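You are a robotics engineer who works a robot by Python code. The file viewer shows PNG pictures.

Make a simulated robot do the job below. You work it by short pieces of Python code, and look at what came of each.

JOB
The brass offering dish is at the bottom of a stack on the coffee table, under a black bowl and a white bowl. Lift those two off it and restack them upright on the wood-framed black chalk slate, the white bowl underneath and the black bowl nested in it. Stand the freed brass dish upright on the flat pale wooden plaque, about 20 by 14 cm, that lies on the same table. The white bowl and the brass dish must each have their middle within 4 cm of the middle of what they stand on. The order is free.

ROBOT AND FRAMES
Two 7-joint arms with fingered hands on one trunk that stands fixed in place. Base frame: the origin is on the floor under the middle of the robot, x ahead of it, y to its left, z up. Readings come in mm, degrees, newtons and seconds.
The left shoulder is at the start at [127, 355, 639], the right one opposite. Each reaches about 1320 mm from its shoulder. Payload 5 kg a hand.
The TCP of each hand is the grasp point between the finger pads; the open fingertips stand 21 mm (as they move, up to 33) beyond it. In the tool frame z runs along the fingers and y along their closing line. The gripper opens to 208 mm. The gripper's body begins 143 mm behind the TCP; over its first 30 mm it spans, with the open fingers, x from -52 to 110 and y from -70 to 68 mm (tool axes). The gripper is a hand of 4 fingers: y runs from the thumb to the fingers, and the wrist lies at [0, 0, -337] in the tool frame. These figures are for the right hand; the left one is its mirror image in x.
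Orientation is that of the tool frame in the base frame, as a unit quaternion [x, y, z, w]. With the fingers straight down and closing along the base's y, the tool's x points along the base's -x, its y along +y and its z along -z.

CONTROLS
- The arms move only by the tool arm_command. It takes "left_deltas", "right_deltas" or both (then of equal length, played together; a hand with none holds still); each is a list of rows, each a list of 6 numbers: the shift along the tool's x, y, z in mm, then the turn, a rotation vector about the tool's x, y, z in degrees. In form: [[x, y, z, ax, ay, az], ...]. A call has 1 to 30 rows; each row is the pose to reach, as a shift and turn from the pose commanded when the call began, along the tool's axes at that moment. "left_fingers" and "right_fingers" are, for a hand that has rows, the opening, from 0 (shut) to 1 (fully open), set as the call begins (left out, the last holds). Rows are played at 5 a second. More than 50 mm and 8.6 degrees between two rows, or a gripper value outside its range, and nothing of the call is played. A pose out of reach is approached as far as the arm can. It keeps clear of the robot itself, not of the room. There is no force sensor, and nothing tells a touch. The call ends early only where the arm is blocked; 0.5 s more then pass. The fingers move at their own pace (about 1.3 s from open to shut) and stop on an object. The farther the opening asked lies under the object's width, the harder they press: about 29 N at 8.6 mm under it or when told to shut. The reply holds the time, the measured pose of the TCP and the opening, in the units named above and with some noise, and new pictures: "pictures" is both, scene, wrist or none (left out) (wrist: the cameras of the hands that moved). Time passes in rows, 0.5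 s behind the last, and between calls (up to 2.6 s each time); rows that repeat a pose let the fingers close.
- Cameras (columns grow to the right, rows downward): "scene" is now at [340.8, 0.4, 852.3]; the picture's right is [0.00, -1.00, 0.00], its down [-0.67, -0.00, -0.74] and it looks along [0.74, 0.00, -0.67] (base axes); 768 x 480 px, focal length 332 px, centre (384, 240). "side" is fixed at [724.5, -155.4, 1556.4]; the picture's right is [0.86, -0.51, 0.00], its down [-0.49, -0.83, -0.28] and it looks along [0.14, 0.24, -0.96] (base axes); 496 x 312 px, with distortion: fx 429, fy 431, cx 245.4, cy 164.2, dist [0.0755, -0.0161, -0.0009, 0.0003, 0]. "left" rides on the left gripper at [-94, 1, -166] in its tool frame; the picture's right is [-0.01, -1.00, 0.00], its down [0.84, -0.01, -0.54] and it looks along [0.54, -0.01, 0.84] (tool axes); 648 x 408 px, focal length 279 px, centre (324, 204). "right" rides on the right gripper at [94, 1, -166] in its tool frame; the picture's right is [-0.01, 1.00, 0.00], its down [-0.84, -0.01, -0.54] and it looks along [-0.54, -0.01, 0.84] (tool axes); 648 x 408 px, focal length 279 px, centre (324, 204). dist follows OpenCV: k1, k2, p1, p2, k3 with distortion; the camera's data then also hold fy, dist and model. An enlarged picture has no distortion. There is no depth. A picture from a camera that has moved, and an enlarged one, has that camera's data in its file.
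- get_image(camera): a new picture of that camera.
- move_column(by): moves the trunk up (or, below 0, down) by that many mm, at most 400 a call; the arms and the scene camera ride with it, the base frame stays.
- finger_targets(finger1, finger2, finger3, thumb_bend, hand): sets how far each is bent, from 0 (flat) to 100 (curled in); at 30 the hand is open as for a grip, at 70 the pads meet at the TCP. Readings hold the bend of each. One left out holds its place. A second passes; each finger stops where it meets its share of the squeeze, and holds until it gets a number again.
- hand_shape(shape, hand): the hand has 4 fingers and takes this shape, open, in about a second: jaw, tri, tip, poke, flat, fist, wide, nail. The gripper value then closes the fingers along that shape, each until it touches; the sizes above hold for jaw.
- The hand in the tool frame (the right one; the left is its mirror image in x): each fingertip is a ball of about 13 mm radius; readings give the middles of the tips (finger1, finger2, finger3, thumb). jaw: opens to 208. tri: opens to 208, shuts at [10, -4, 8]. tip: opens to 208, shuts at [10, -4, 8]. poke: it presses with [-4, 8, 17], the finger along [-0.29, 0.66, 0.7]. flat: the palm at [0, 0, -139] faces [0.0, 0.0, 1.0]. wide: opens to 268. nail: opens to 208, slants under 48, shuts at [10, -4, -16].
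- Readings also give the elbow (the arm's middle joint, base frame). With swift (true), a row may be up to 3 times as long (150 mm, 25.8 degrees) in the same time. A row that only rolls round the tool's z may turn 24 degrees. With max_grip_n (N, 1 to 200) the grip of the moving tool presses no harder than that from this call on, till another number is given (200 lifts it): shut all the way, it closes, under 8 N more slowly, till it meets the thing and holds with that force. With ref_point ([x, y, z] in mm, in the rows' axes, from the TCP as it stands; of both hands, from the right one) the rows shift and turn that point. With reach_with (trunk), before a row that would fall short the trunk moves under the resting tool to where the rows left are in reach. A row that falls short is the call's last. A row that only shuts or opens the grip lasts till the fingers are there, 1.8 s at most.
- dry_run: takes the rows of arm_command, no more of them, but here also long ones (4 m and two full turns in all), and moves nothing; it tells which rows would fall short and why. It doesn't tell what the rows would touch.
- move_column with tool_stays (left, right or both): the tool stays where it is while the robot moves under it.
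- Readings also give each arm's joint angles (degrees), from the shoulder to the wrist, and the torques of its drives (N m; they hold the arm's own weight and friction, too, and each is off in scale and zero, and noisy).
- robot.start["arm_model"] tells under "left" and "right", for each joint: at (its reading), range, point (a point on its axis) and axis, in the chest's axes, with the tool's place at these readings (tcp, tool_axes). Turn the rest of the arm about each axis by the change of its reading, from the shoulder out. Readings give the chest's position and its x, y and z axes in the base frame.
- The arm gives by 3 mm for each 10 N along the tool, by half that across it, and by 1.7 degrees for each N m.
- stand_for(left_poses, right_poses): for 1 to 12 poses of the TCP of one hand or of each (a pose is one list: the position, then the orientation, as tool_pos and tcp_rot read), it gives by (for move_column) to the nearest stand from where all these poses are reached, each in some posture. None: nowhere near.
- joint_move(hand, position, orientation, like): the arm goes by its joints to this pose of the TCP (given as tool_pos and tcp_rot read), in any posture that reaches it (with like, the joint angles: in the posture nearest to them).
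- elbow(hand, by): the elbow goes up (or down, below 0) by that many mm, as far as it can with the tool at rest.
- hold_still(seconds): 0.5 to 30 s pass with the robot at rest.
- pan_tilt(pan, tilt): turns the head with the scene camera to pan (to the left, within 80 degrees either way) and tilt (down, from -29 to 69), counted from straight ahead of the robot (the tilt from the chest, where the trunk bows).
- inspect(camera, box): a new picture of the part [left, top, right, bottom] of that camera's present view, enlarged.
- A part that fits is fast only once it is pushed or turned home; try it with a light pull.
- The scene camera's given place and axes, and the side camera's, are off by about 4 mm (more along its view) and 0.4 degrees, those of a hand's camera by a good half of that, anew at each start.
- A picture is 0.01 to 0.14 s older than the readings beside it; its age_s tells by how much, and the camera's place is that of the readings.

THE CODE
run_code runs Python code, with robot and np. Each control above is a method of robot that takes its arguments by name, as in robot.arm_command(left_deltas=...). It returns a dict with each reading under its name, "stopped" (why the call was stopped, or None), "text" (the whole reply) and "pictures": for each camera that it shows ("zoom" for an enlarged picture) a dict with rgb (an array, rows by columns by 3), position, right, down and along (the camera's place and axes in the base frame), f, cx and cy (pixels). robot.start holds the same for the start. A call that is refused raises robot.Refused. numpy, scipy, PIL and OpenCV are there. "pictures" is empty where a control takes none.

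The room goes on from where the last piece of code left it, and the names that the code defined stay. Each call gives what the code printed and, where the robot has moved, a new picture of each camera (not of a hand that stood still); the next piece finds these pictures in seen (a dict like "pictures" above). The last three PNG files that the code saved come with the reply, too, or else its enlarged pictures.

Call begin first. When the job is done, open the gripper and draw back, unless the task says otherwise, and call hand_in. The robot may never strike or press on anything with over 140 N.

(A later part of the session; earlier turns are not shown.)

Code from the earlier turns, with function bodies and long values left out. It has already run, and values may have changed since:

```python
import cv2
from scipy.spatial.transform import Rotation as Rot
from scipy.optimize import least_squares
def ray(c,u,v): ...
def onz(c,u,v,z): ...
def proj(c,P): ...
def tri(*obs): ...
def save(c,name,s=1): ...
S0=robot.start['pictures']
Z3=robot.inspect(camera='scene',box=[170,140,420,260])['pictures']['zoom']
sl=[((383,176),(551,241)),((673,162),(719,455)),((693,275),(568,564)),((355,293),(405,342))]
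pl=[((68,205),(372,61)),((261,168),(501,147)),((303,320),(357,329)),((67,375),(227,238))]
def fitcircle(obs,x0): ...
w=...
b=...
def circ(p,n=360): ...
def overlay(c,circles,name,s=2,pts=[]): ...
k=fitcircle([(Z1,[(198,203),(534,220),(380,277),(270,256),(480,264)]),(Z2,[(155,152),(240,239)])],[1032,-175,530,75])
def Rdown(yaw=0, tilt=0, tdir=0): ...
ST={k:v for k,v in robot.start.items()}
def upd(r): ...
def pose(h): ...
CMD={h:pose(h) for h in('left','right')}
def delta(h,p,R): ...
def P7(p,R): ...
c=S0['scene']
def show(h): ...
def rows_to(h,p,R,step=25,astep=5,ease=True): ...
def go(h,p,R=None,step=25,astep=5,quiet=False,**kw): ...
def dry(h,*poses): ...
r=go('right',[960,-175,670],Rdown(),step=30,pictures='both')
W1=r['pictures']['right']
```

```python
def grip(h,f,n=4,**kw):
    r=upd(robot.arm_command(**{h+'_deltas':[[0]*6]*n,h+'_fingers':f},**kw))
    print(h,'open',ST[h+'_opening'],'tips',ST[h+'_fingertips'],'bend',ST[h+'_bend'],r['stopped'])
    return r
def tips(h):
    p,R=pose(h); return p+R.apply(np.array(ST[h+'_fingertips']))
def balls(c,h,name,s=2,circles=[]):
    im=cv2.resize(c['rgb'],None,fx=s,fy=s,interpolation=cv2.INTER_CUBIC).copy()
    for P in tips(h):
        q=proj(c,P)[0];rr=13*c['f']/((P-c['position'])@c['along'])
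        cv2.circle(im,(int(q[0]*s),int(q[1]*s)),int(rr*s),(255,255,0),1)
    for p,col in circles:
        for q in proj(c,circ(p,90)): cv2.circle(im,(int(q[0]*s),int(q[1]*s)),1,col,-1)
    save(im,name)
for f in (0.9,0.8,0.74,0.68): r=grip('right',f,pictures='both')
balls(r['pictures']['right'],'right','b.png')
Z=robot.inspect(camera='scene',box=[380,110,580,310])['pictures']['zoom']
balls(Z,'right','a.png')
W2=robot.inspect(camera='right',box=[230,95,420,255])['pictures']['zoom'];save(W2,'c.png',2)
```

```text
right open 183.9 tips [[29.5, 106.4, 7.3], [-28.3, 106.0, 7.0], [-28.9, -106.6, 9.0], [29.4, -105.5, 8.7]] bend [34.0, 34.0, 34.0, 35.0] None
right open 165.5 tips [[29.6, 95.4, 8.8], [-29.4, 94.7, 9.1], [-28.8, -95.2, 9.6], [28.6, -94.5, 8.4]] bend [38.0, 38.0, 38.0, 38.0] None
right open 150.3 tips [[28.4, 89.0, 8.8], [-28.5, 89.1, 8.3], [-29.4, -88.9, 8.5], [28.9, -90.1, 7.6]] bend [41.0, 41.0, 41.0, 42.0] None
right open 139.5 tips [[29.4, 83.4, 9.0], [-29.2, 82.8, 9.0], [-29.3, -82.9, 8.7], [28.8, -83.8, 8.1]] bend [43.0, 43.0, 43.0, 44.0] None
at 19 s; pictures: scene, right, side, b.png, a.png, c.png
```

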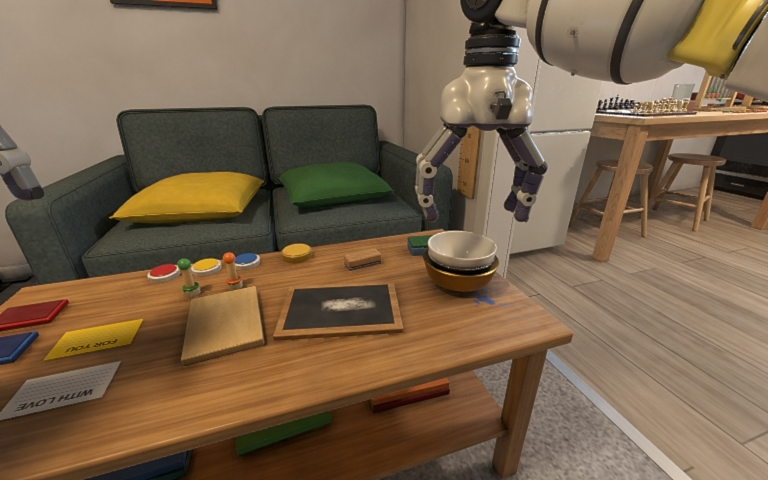

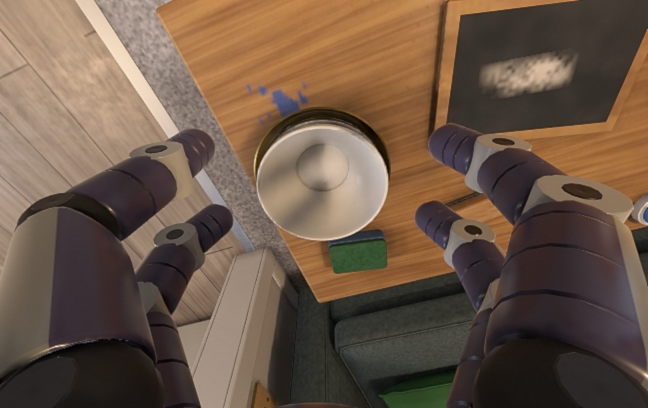

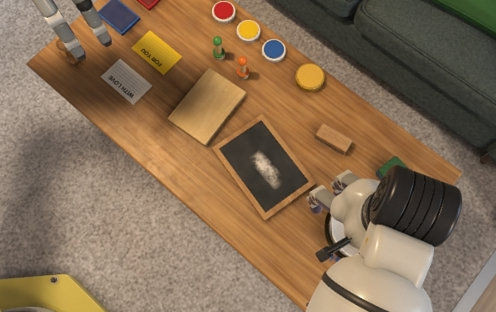

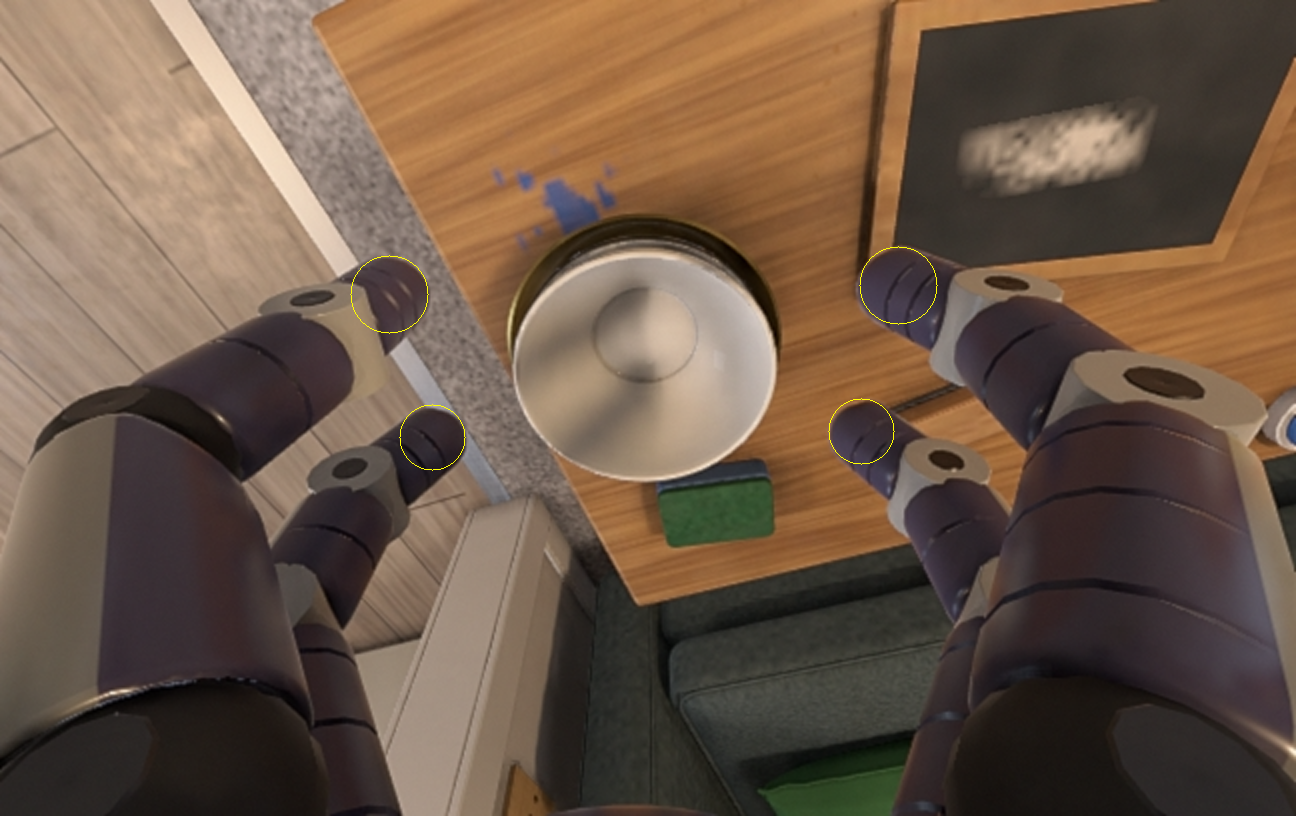

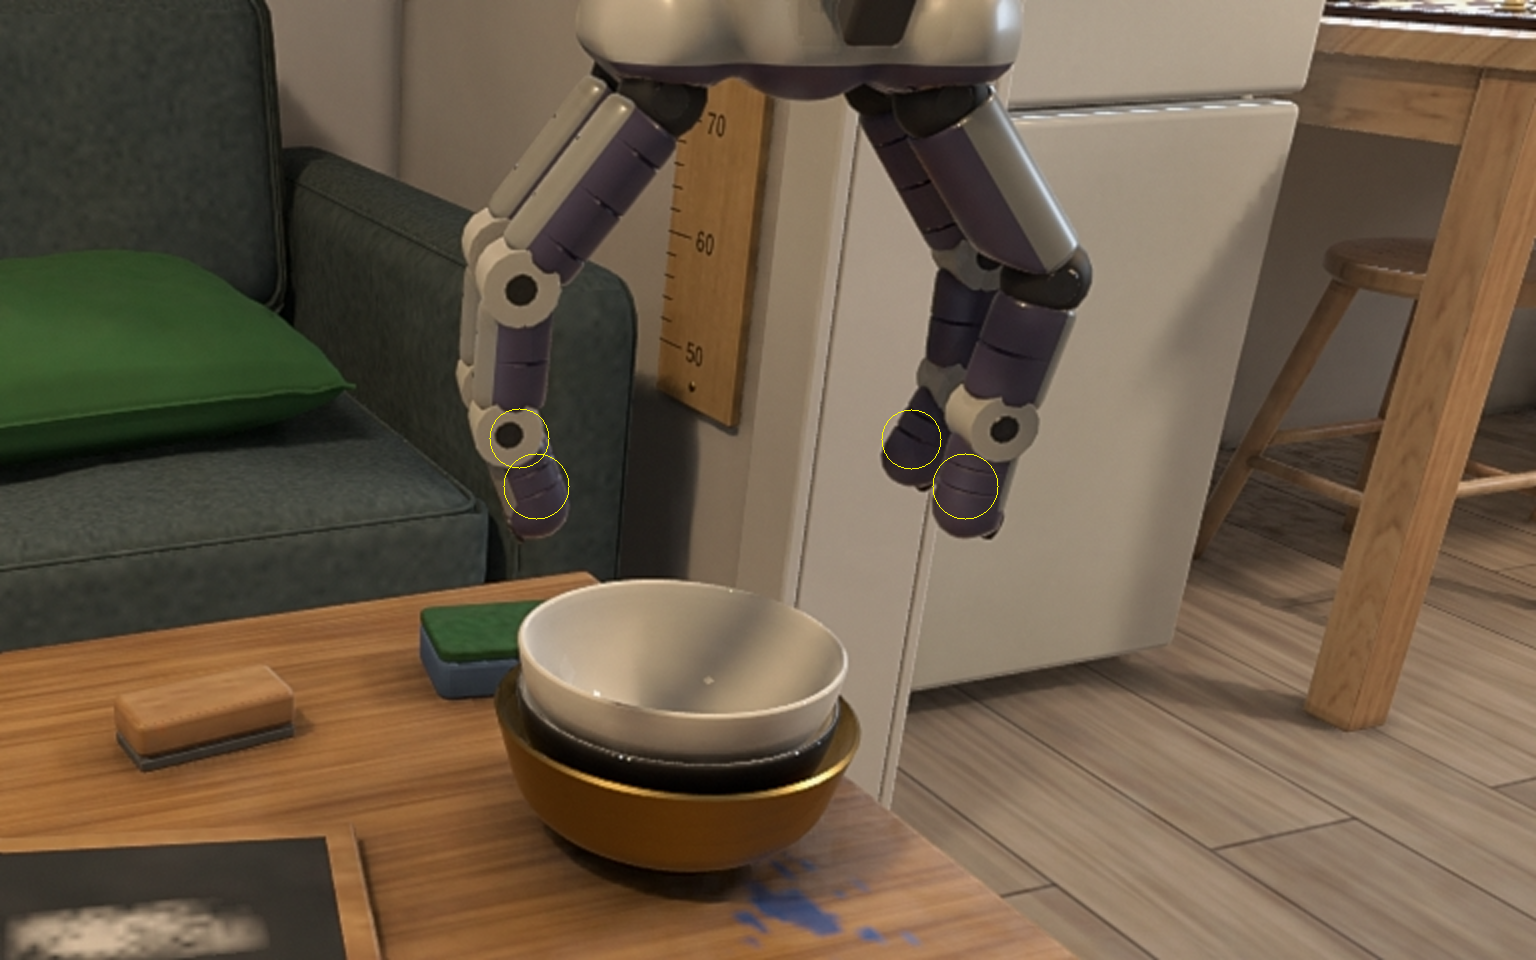

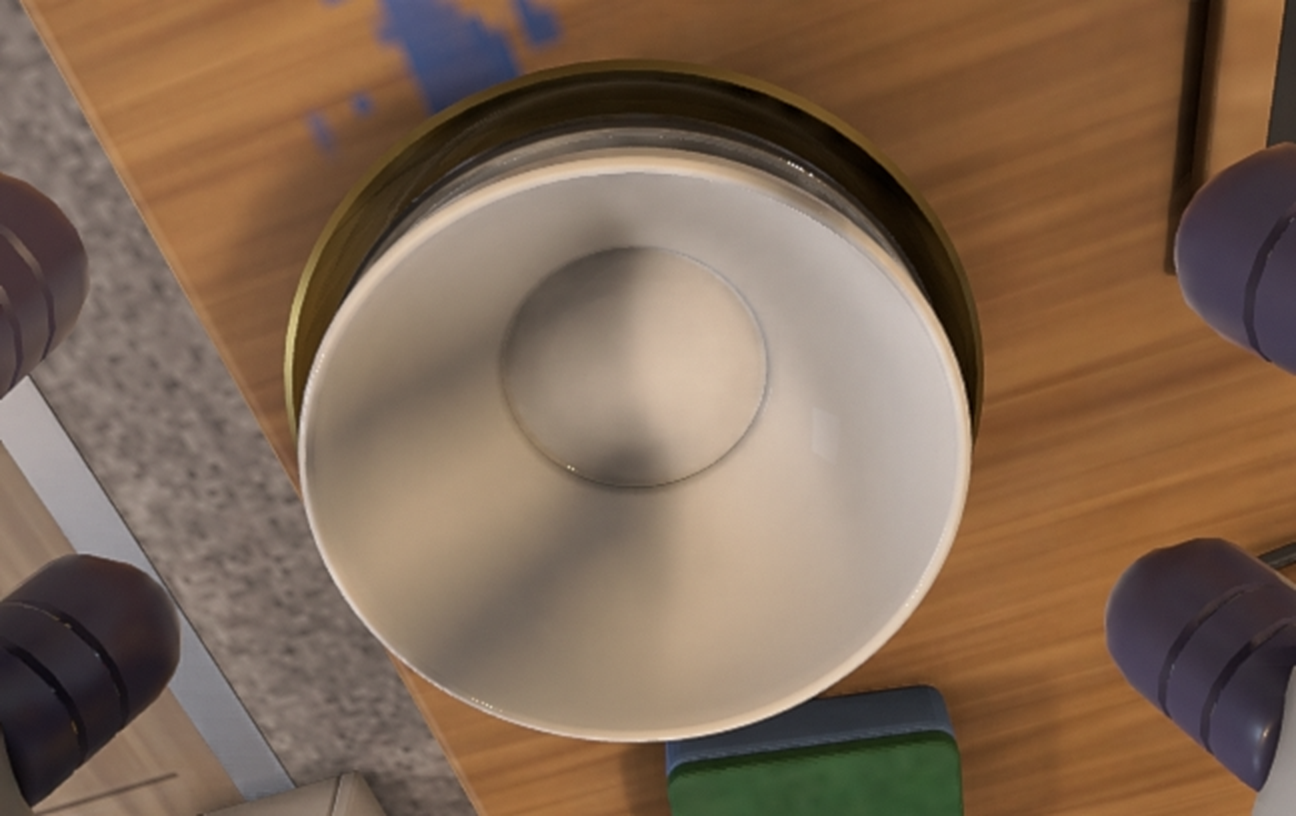

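```python
ZF1=Z; TF1=tips('right'); WP2=pose('right')
def zoom_at(cam,P,half,aspect=1.6):
    c=robot.get_image(camera=cam)['pictures'][cam]
    q=proj(c,P)[0];H,Wd=c['rgb'].shape[:2]
    l=int(np.clip(q[0]-half*aspect,0,Wd-2*half*aspect));t=int(np.clip(q[1]-half,0,H-2*half))
    return robot.inspect(camera=cam,box=[l,t,int(l+2*half*aspect),int(t+2*half)])['pictures']['zoom']
go('right',[830,-175,560],Rdown(),step=25)
upd(robot.hold_still(seconds=0.6))
WP3=pose('right');W3=zoom_at('right',[1032,-175,510],75);save(W3,'a.png',2)
go('right',[900,-175,630],Rdown(),step=25)
go('right',[1032,-175,620],Rdown(),step=25,right_fingers=0.85)
upd(robot.hold_still(seconds=0.6))
WP4=pose('right');W4=zoom_at('right',[1032,-175,540],110);save(W4,'b.png',2)
TF2=tips('right');ZF2=zoom_at('scene',[1032,-175,550],50);balls(ZF2,'right','c.png')
```

```text
right pos [ 829.2 -174.3  559.5] z [0.008, 0.008, -1.0] y [-0.0, 1.0, 0.008] open 139.6 J [143.3, 27.0, -101.2, 86.3, -65.8, 93.0, 147.6] elb [548.9, -552.7, 848.9] stop None
right pos [ 899.5 -176.   630.3] z [-0.004, -0.002, -1.0] y [-0.004, 1.0, -0.002] open 139.6 J [144.0, 19.3, -100.0, 66.6, -65.1, 100.6, 137.0] elb [564.3, -489.9, 868.6] stop None
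right pos [1031.4 -174.4  620.8] z [0.0, 0.0, -1.0] y [0.004, 1.0, 0.0] open 177.2 J [137.2, -0.5, -102.3, 21.6, -70.4, 105.7, 112.6] elb [604.2, -311.5, 817.9] stop None
at 27 s; pictures: scene, right, side, a.png, b.png, c.png
```

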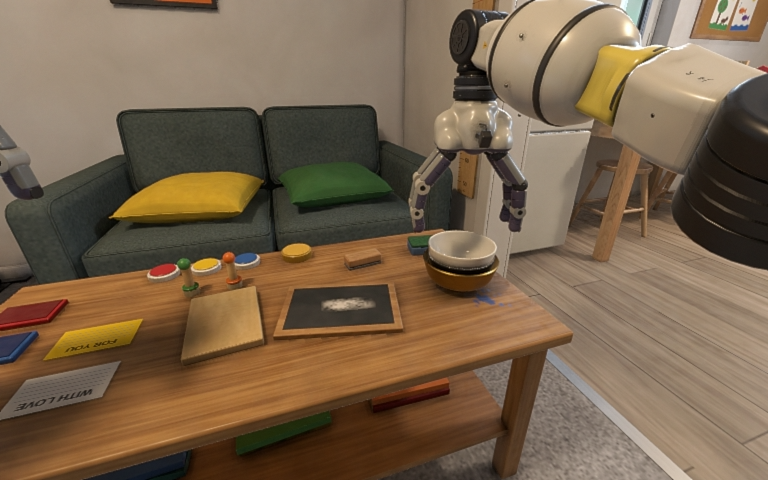

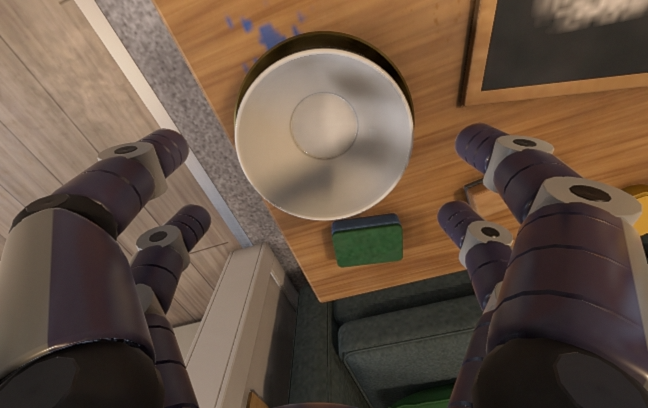

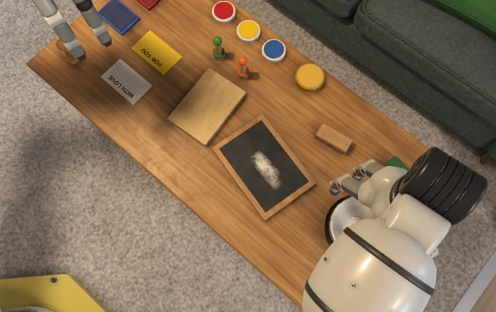

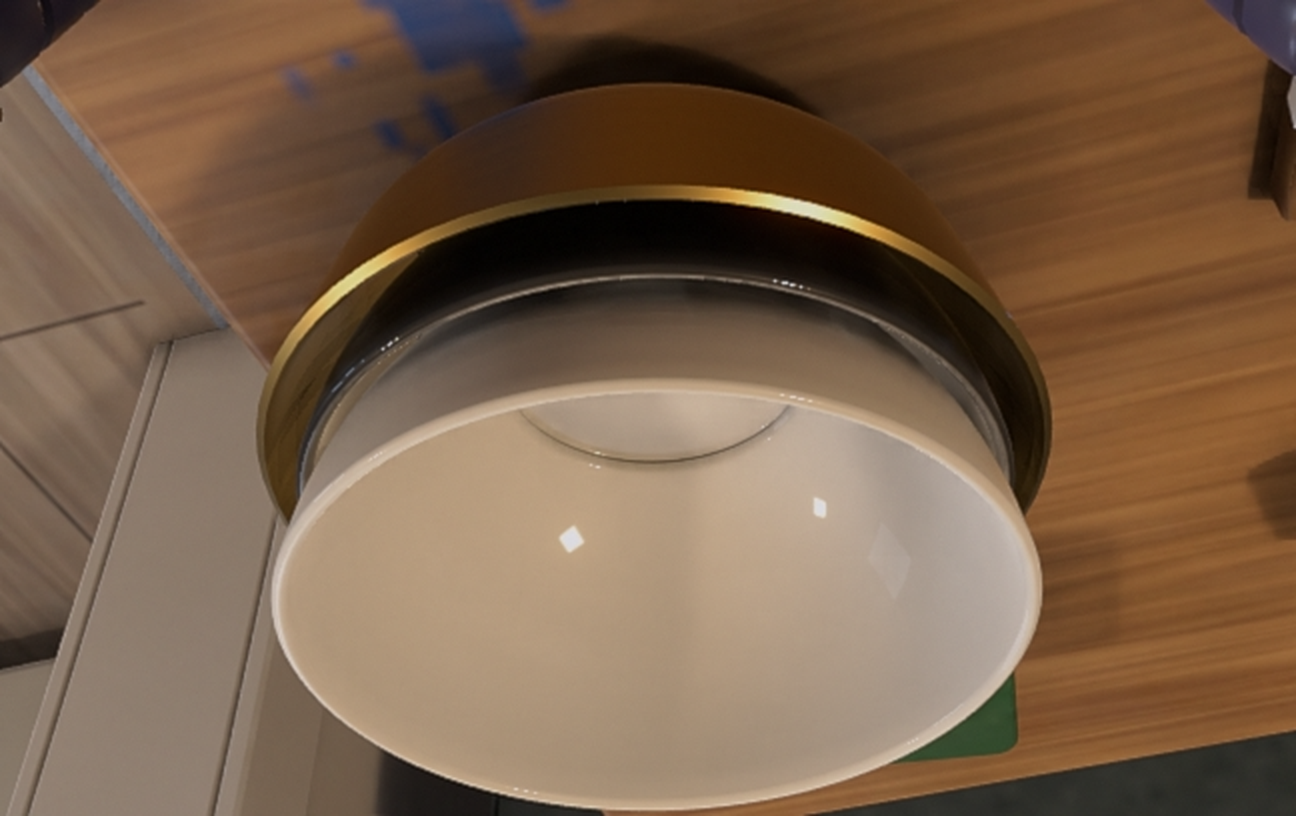

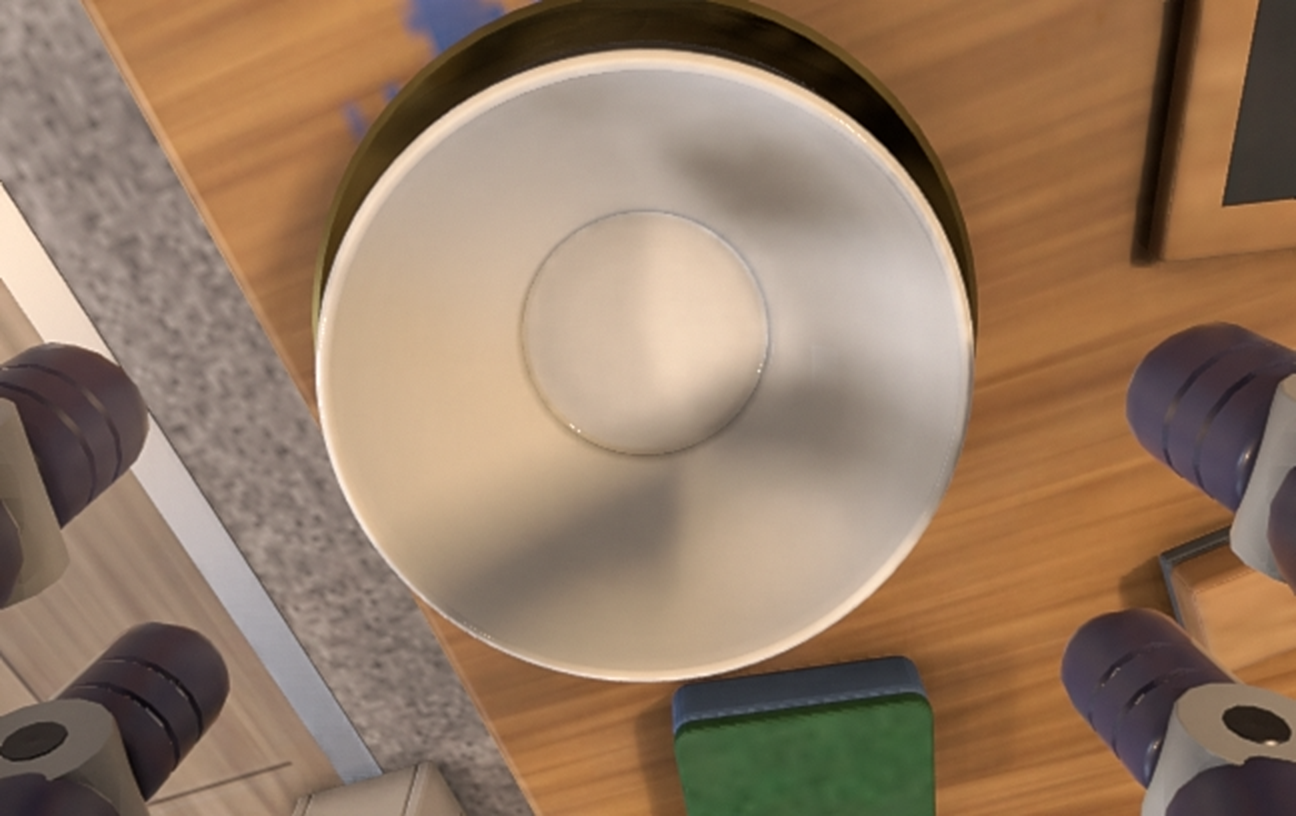

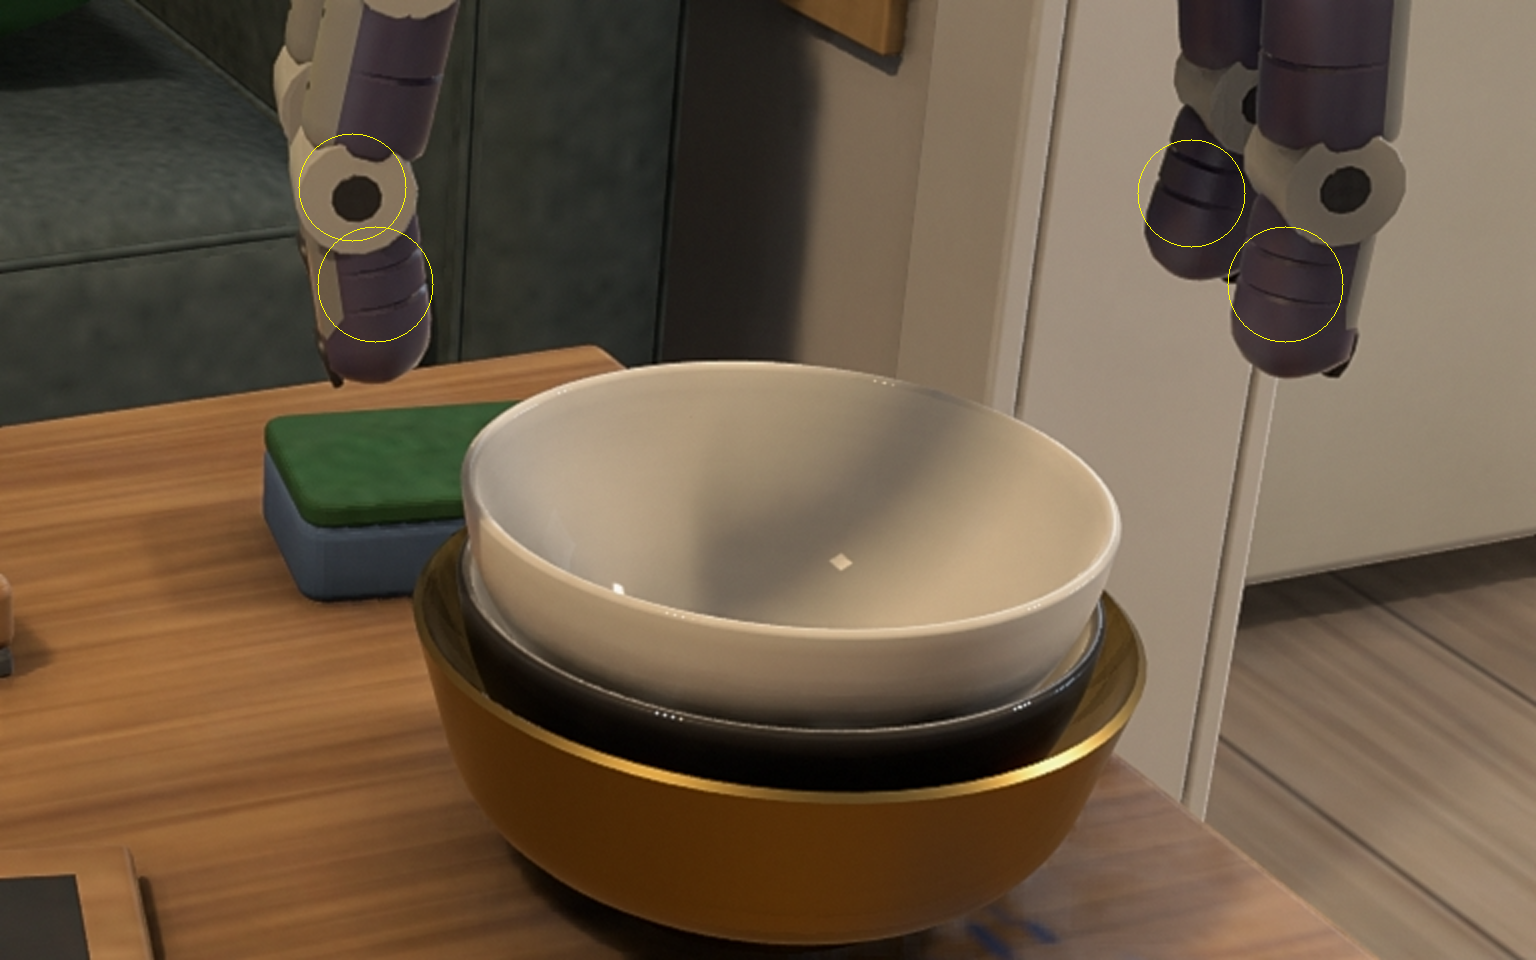

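```python
def corr(c,e):
    # e: 3 shift (cam axes, mm), 3 rot (deg, cam axes)
    M=np.stack([c['right'],c['down'],c['along']],1).astype(float)
    M2=M@Rot.from_rotvec(np.radians(e[3:])).as_matrix()
    d=dict(c);d['position']=np.array(c['position'])+M@e[:3];d['right'],d['down'],d['along']=M2.T
    return d
def raycirc(c,u,v,p):
    # signed distance of ray from circle (positive: passes outside)
    o,d=ray(c,u,v);C=circ(p,3600)-o
    D=np.linalg.norm(C-np.outer(C@d,d),axis=1);i=D.argmin()
    P=onz(c,u,v,p[2]);return np.sign(np.linalg.norm(P[:2]-p[:2])-p[3])*D[i]
OB={'w':[('W2',[(298,465),(972,450),(640,148),(640,742)],2),('W3',[(272,595),(1043,590),(650,378),(655,811)],2),('W4',[(315,375),(974,365),(650,48),(645,683)],2),('ZF2',[(462,478),(1122,528),(745,359),(850,641)],2)],
'b':[('W2',[(284,370),(984,370),(635,58)],0),('W3',[(256,430),(1053,420),(650,184)],0),('W4',[(312,300),(980,300)],0),('ZF2',[(413,600),(1147,665),(840,803)],0)],
'k':[('W3',[(650,279)],-2),('W3',[(298,460),(1016,470)],2),('W2',[(645,113)],2),('ZF2',[(850,729)],-2),('ZF2',[(460,580),(1106,620)],2)]}
CAM=dict(W2=W2,W3=W3,W4=W4,ZF2=ZF2)
def res(x):
    P={'w':x[0:4],'b':x[4:8],'k':x[8:12]};ew=x[12:18];es=x[18:24]
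    C={n:corr(c,es if n[0]=='Z' else ew) for n,c in CAM.items()}
    o=[]
    for n,L in OB.items():
        for cn,pts,t in L:
            for u,v in pts:o.append((raycirc(C[cn],u/2,v/2,P[n])-t)/0.6)
    for i,uv in((0,(377,328)),(3,(1288,322)),(2,(1198,227))):
        o+=list((proj(C['ZF2'],TF2[i])[0]*2-uv)/4.3/1.5)
    o+=list(ew/[1.5,1.5,2,.2,.2,.2])+list(es/[3,3,5,.3,.3,.3])
    return np.array(o)
def jac(f,x,h=0.05):
    f0=f(x);return np.stack([(f(x+h*np.eye(len(x))[i])-f0)/h for i in range(len(x))],1)
x0=np.r_[w[0],b[0],k[0],np.zeros(12)]
s=least_squares(res,x0,jac=lambda x:jac(res,x),max_nfev=20)
np.set_printoptions(precision=2,suppress=True)
print(s.x[:12].reshape(3,4));print(s.x[12:].reshape(2,6));print(s.fun)
print(np.sqrt(np.diag(np.linalg.inv(s.jac.T@s.jac)))[:12])
EW=s.x[12:18];ES=s.x[18:24];PW,PB,PK=s.x[:12].reshape(3,4)
```

```text
[[1024.71 -174.91  562.16   72.4 ]
 [1025.31 -175.08  527.61   84.58]
 [1023.93 -174.92  537.19   72.16]]
[[ 1.34 -1.4   1.01 -0.13 -0.32  0.05]
 [ 0.9  -2.96  4.04  0.5  -0.02  0.05]]
[-1.06  1.67  1.37  0.07 -0.22 -0.43 -1.33 -0.92  1.42 -1.71 -0.47  0.31
  0.65  0.18 -0.51 -0.63 -1.41  1.21 -0.19 -0.08 -0.59 -0.06  1.39 -0.69
  0.06  0.18  0.19 -0.39 -0.02 -0.02  0.12  0.3   0.01  0.02 -0.48 -0.54
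  0.17  0.37 -0.53  0.69  0.89 -0.94  0.5  -0.63 -1.61  0.27  0.3  -0.99
  0.81  1.68 -0.07  0.17]
[0.92 0.79 1.01 0.25 1.39 0.75 1.41 0.49 1.31 0.86 1.2  0.43]
at 27 s; pictures: none, as the robot has not moved
```

```python
def fine(h,p,R,tol=0.8,n=2,**kw):
    for i in range(n):
        q,Q=pose(h)
        if np.linalg.norm(q-p)<tol and np.degrees((Q.inv()*R).magnitude())<0.5: break
        go(h,p,R,quiet=True,**kw)
    show(h)
def look(P,circles,h='right',hs=50,hw=125):
    global LS,LW
    LS=corr(zoom_at('scene',P,hs),ES);balls(LS,h,'a.png',circles=circles)
    LW=zoom_at(h,P,hw)
    if h=='right':LW=corr(LW,EW)
    balls(LW,h,'b.png',circles=circles)
go('right',[1025,-175,578],Rdown(),step=10)
print(tips('right'))
look([1025,-175,550],[(PW,(255,0,0)),(PB,(0,255,0)),(PK,(0,255,255))],hw=140)
```

```text
right pos [1026.3 -175.4  577. ] z [0.002, -0.0, -1.0] y [0.004, 1.0, 0.0] open 177.2 J [136.2, 5.6, -102.0, 35.0, -70.4, 101.2, 119.4] elb [608.6, -367.9, 809.9] stop None
[[ 997.42  -75.68  568.14]
 [1056.01  -75.82  569.06]
 [1054.82 -274.81  568.06]
 [ 997.11 -276.48  568.04]]
at 29 s; pictures: scene, right, side, a.png, b.png
```

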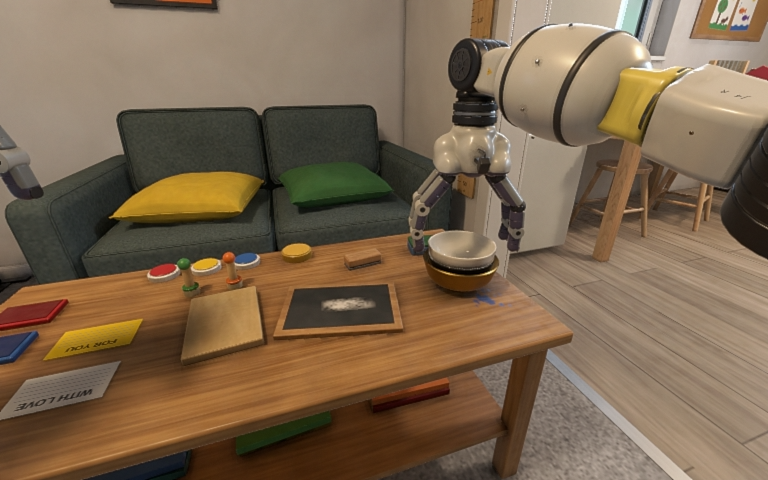

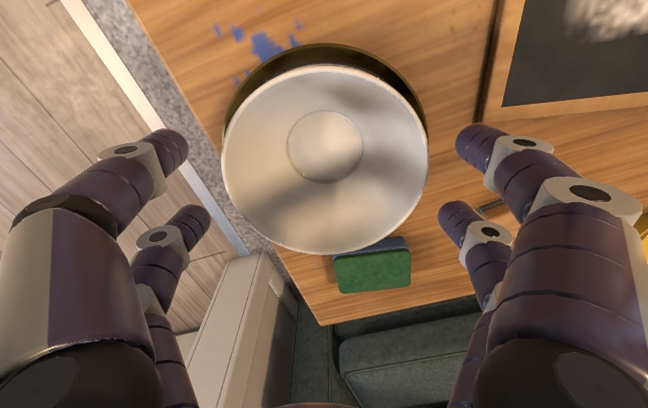

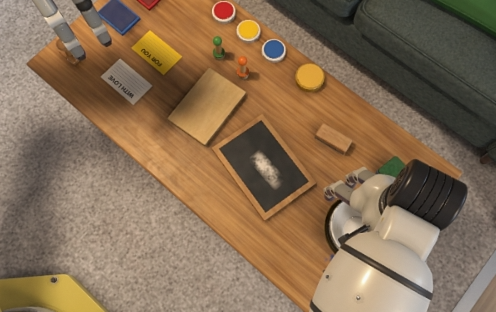

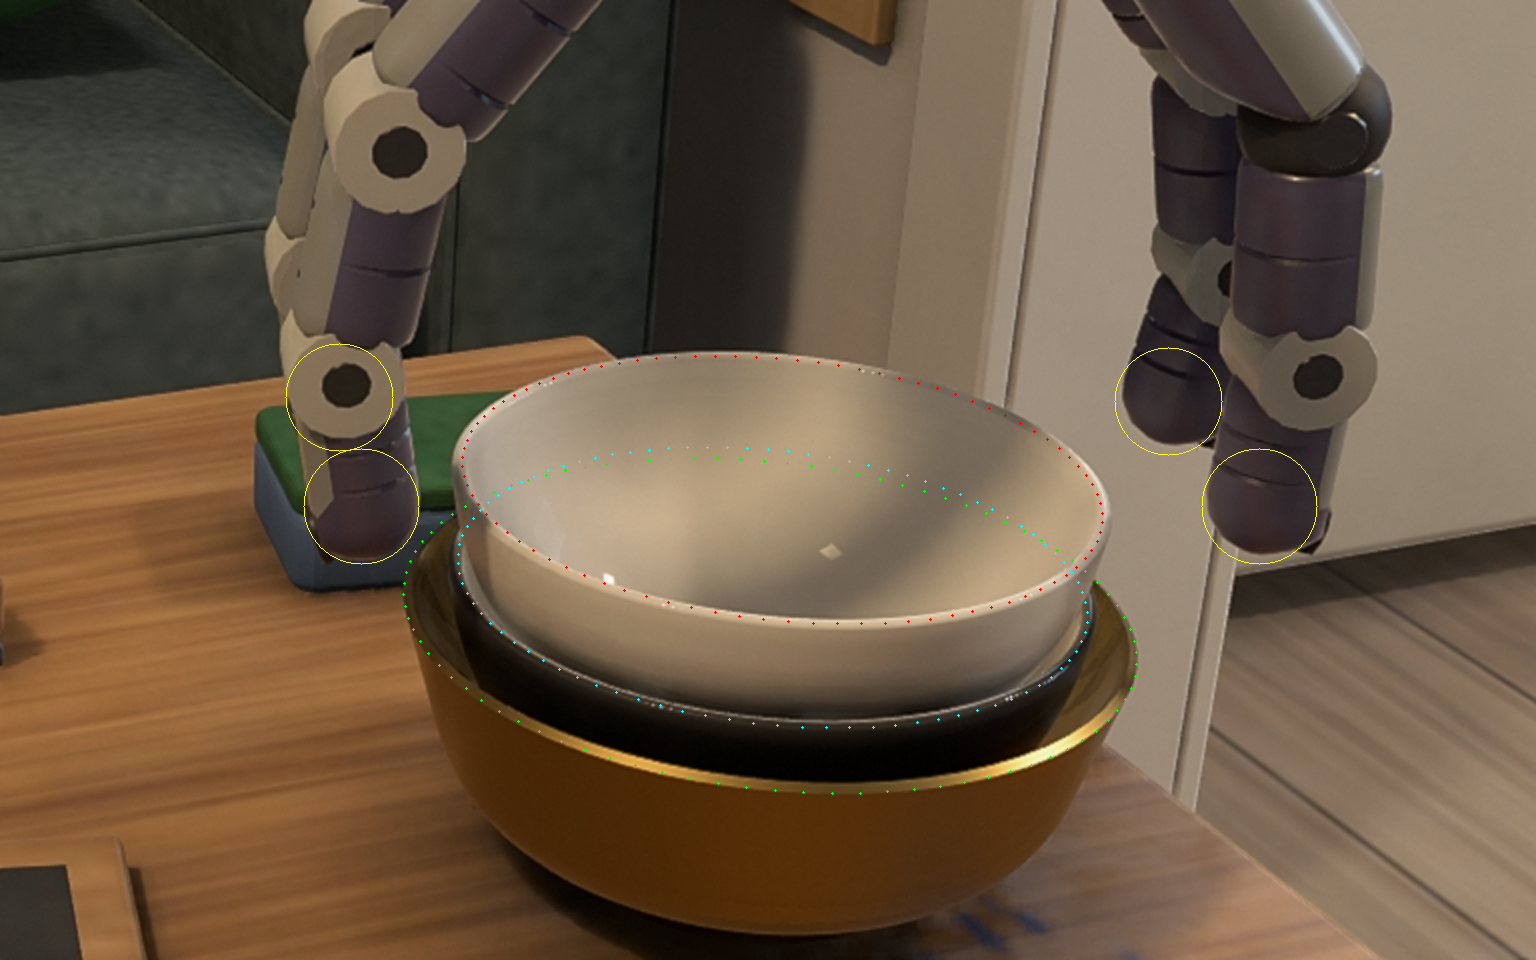

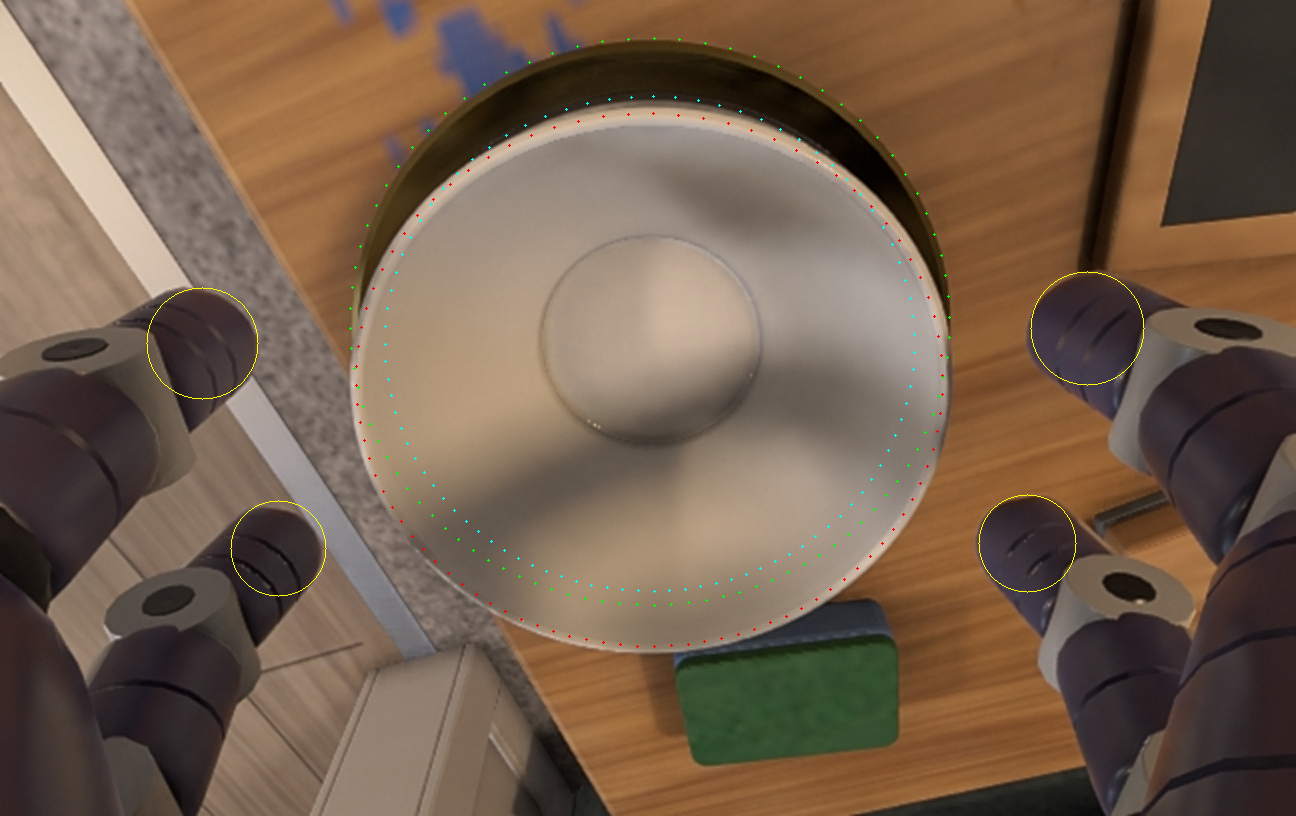

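```python
cZ3=corr(Z3,ES);cW1=corr(W1,EW)
for a,b_ in [((693,275),(922,33)),((673,162),(890,278)),((383,176),(1215,246))]:
    print(tri((cZ3,*a),(cW1,b_[0]/2,b_[1]/2)))
print('table corner',tri((corr(S0['scene'],ES),571,223),(cW1,314/2,22/2)))
for z in (463,467,470):
    print(z,np.mean([onz(cZ3,*a,z) for a,_ in sl],0),np.mean([onz(cZ3,*a,z) for a,_ in pl],0))
print(dry('right',([1025,-175,625],Rdown()),([975,-60,615],Rdown()),([920,90,570],Rdown()),([920,90,530],Rdown())))
for z in (590,600,610,625): print(z,dry('right',([975,-60,625],Rdown()),([920,90,z],Rdown()))[:150])
for t in (4,8): print('tilt',t,dry('right',([975,-60,625],Rdown()),([920,90,630],Rdown(0,t,35)))[:150])
go('right',[1025,-175,560.5],Rdown(),step=6,right_fingers=0.8)
print(tips('right'))
look([1025,-175,550],[(PW,(255,0,0)),(PB,(0,255,0)),(PK,(0,255,255))],hw=140)
```

```text
(array([862.08, -20.75, 470.71]), [0.6, 0.6])
(array([1000.52,   -8.78,  470.77]), [0.1, 0.1])
(array([982.12, 199.57, 470.46]), [0.8, 0.8])
table corner (array([ 850.46, -359.84,  452.74]), [0.7, 0.7])
463 [933.45  91.12 463.  ] [890.31 316.38 463.  ]
467 [927.4   90.17 467.  ] [884.71 313.12 467.  ]
470 [922.87  89.47 470.  ] [880.51 310.68 470.  ]
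every row is in reach
590 every row is in reach
600 every row is in reach
610 every row is in reach
625 right hand would fall short: row 2 (row 2: the arm would meet the robot's body; short by 6.0 mm and 0.0 degrees; the last pose is in reach with the tr
tilt 4 every row is in reach
tilt 8 every row is in reach
right pos [1025.2 -175.7  560.6] z [0.002, -0.004, -1.0] y [-0.004, 1.0, -0.004] open 162.8 J [135.5, 6.8, -102.0, 37.9, -70.6, 99.9, 120.3] elb [612.3, -381.1, 802.9] stop None
[[ 996.44  -81.55  551.57]
 [1053.24  -81.42  551.08]
 [1054.39 -269.72  551.73]
 [ 996.5  -270.85  552.22]]
at 30 s; pictures: scene, right, side, a.png, b.png
```

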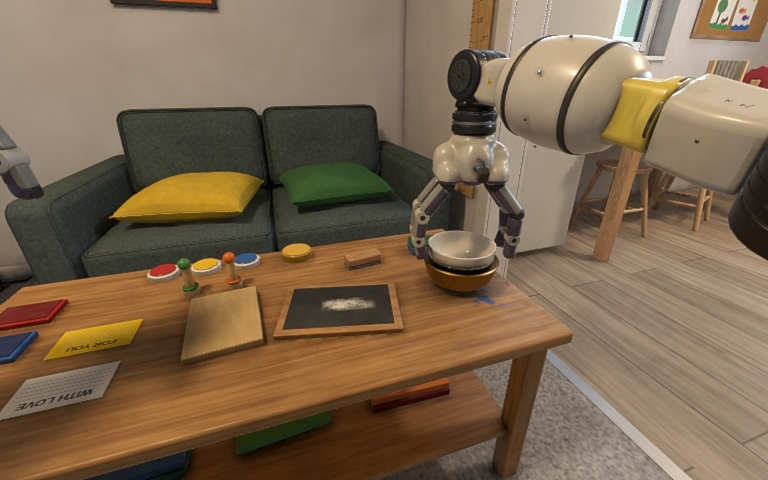

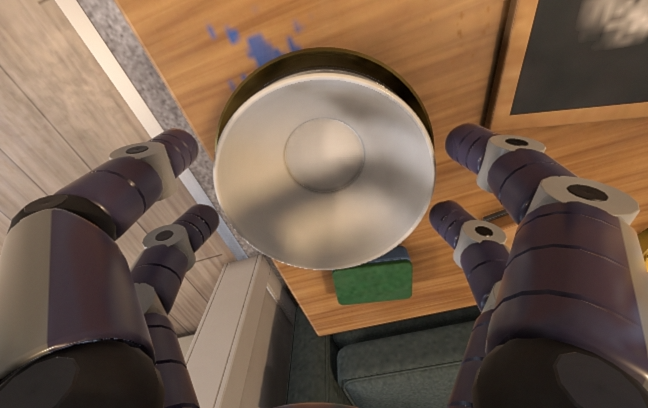

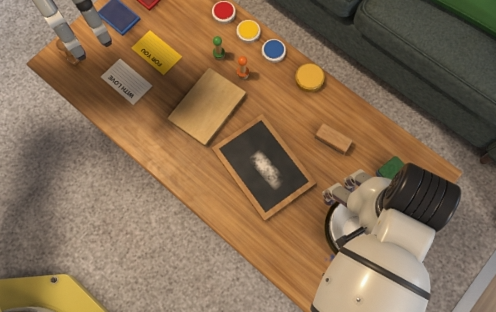

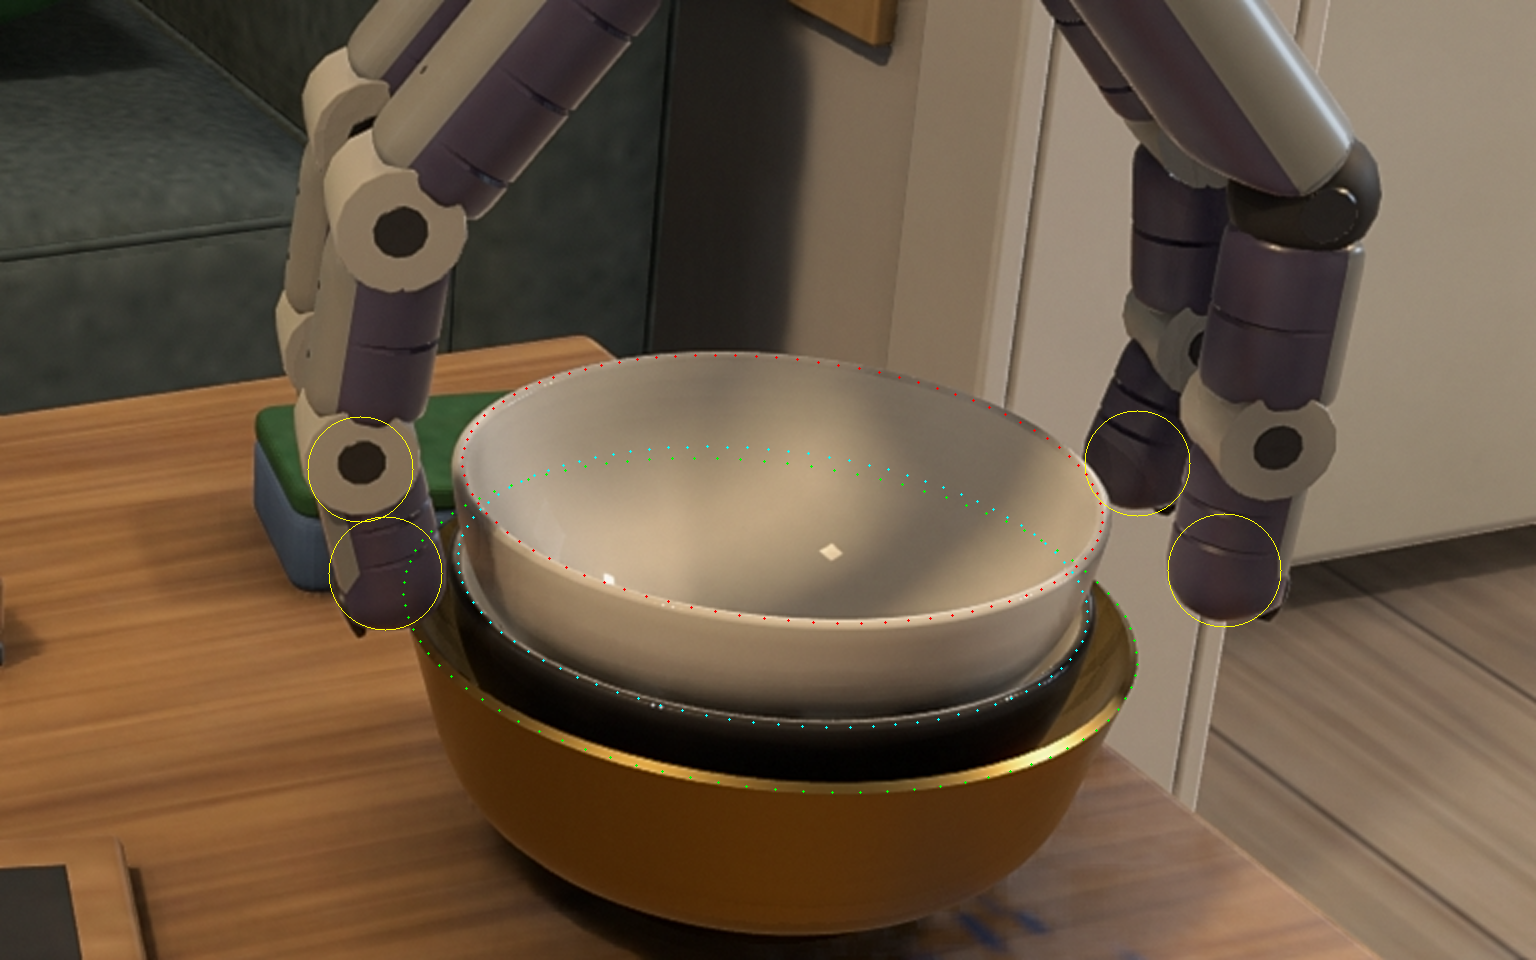

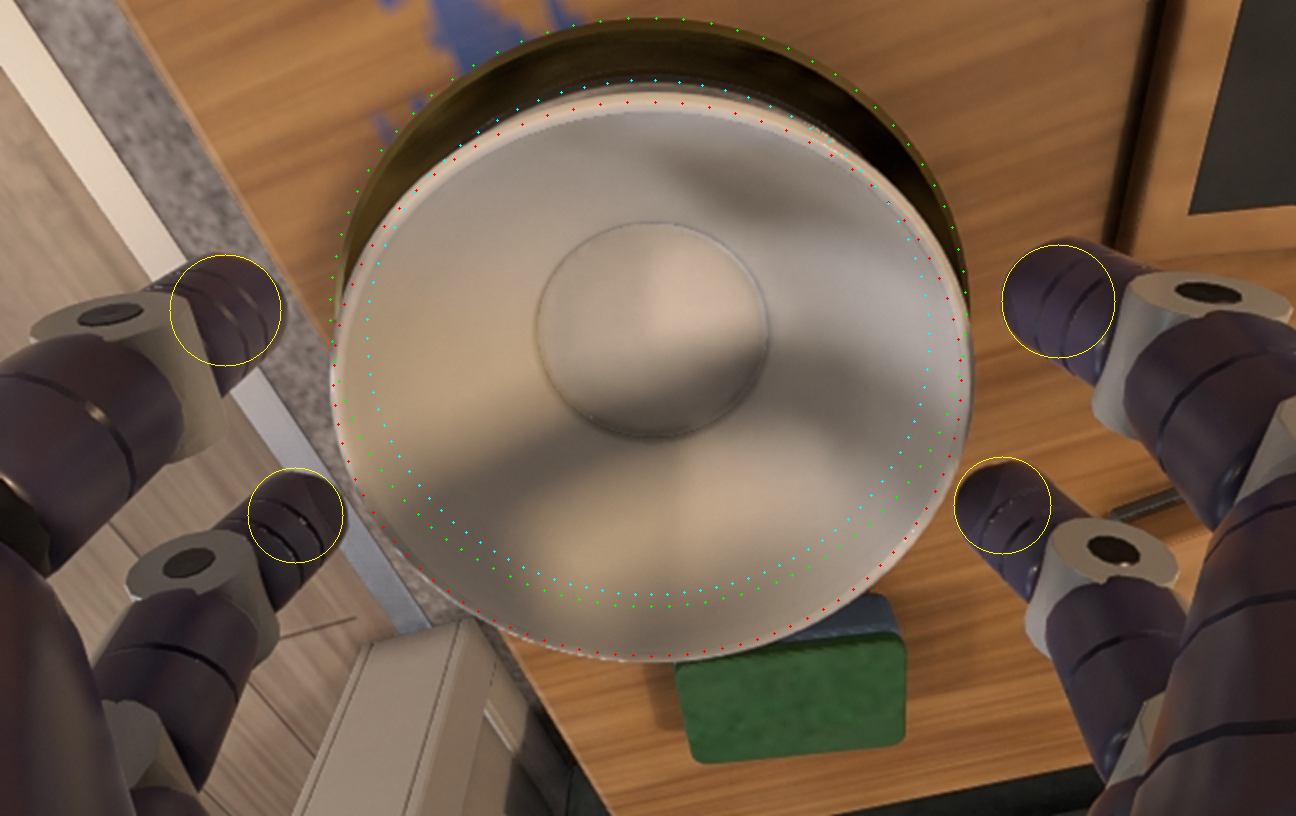

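```python
grip('right',0.72,n=3,max_grip_n=16)
grip('right',0.55,n=8,max_grip_n=16)
show('right');print(tips('right'),ST['right_joint torques'])
look([1025,-175,550],[(PW,(255,0,0)),(PB,(0,255,0)),(PK,(0,255,255))],hw=140)
```

```text
right open 146.7 tips [[29.1, 87.2, 8.4], [-29.0, 86.6, 8.3], [-28.3, -86.8, 7.8], [28.6, -88.4, 9.6]] bend [41.0, 41.0, 41.0, 42.0] None
right open 127.2 tips [[28.9, 75.7, 8.2], [-28.6, 74.8, 8.3], [-29.4, -77.1, 7.6], [29.9, -77.7, 8.0]] bend [46.0, 46.0, 45.0, 45.0] None
right pos [1025.1 -175.4  561. ] z [0.002, -0.002, -1.0] y [-0.004, 1.0, -0.002] open 127.2 J [135.5, 6.8, -102.0, 37.8, -70.5, 99.9, 120.3] elb [612.3, -381.1, 802.9] stop None
[[ 995.91  -99.83  552.59]
 [1053.42 -100.5   552.61]
 [1054.82 -252.4   553.61]
 [ 995.53 -253.23  553.1 ]] [74.6, -1.09, 10.15, -10.77, 0.66, -0.02, -0.42]
at 34 s; pictures: scene, right, side, a.png, b.png
```

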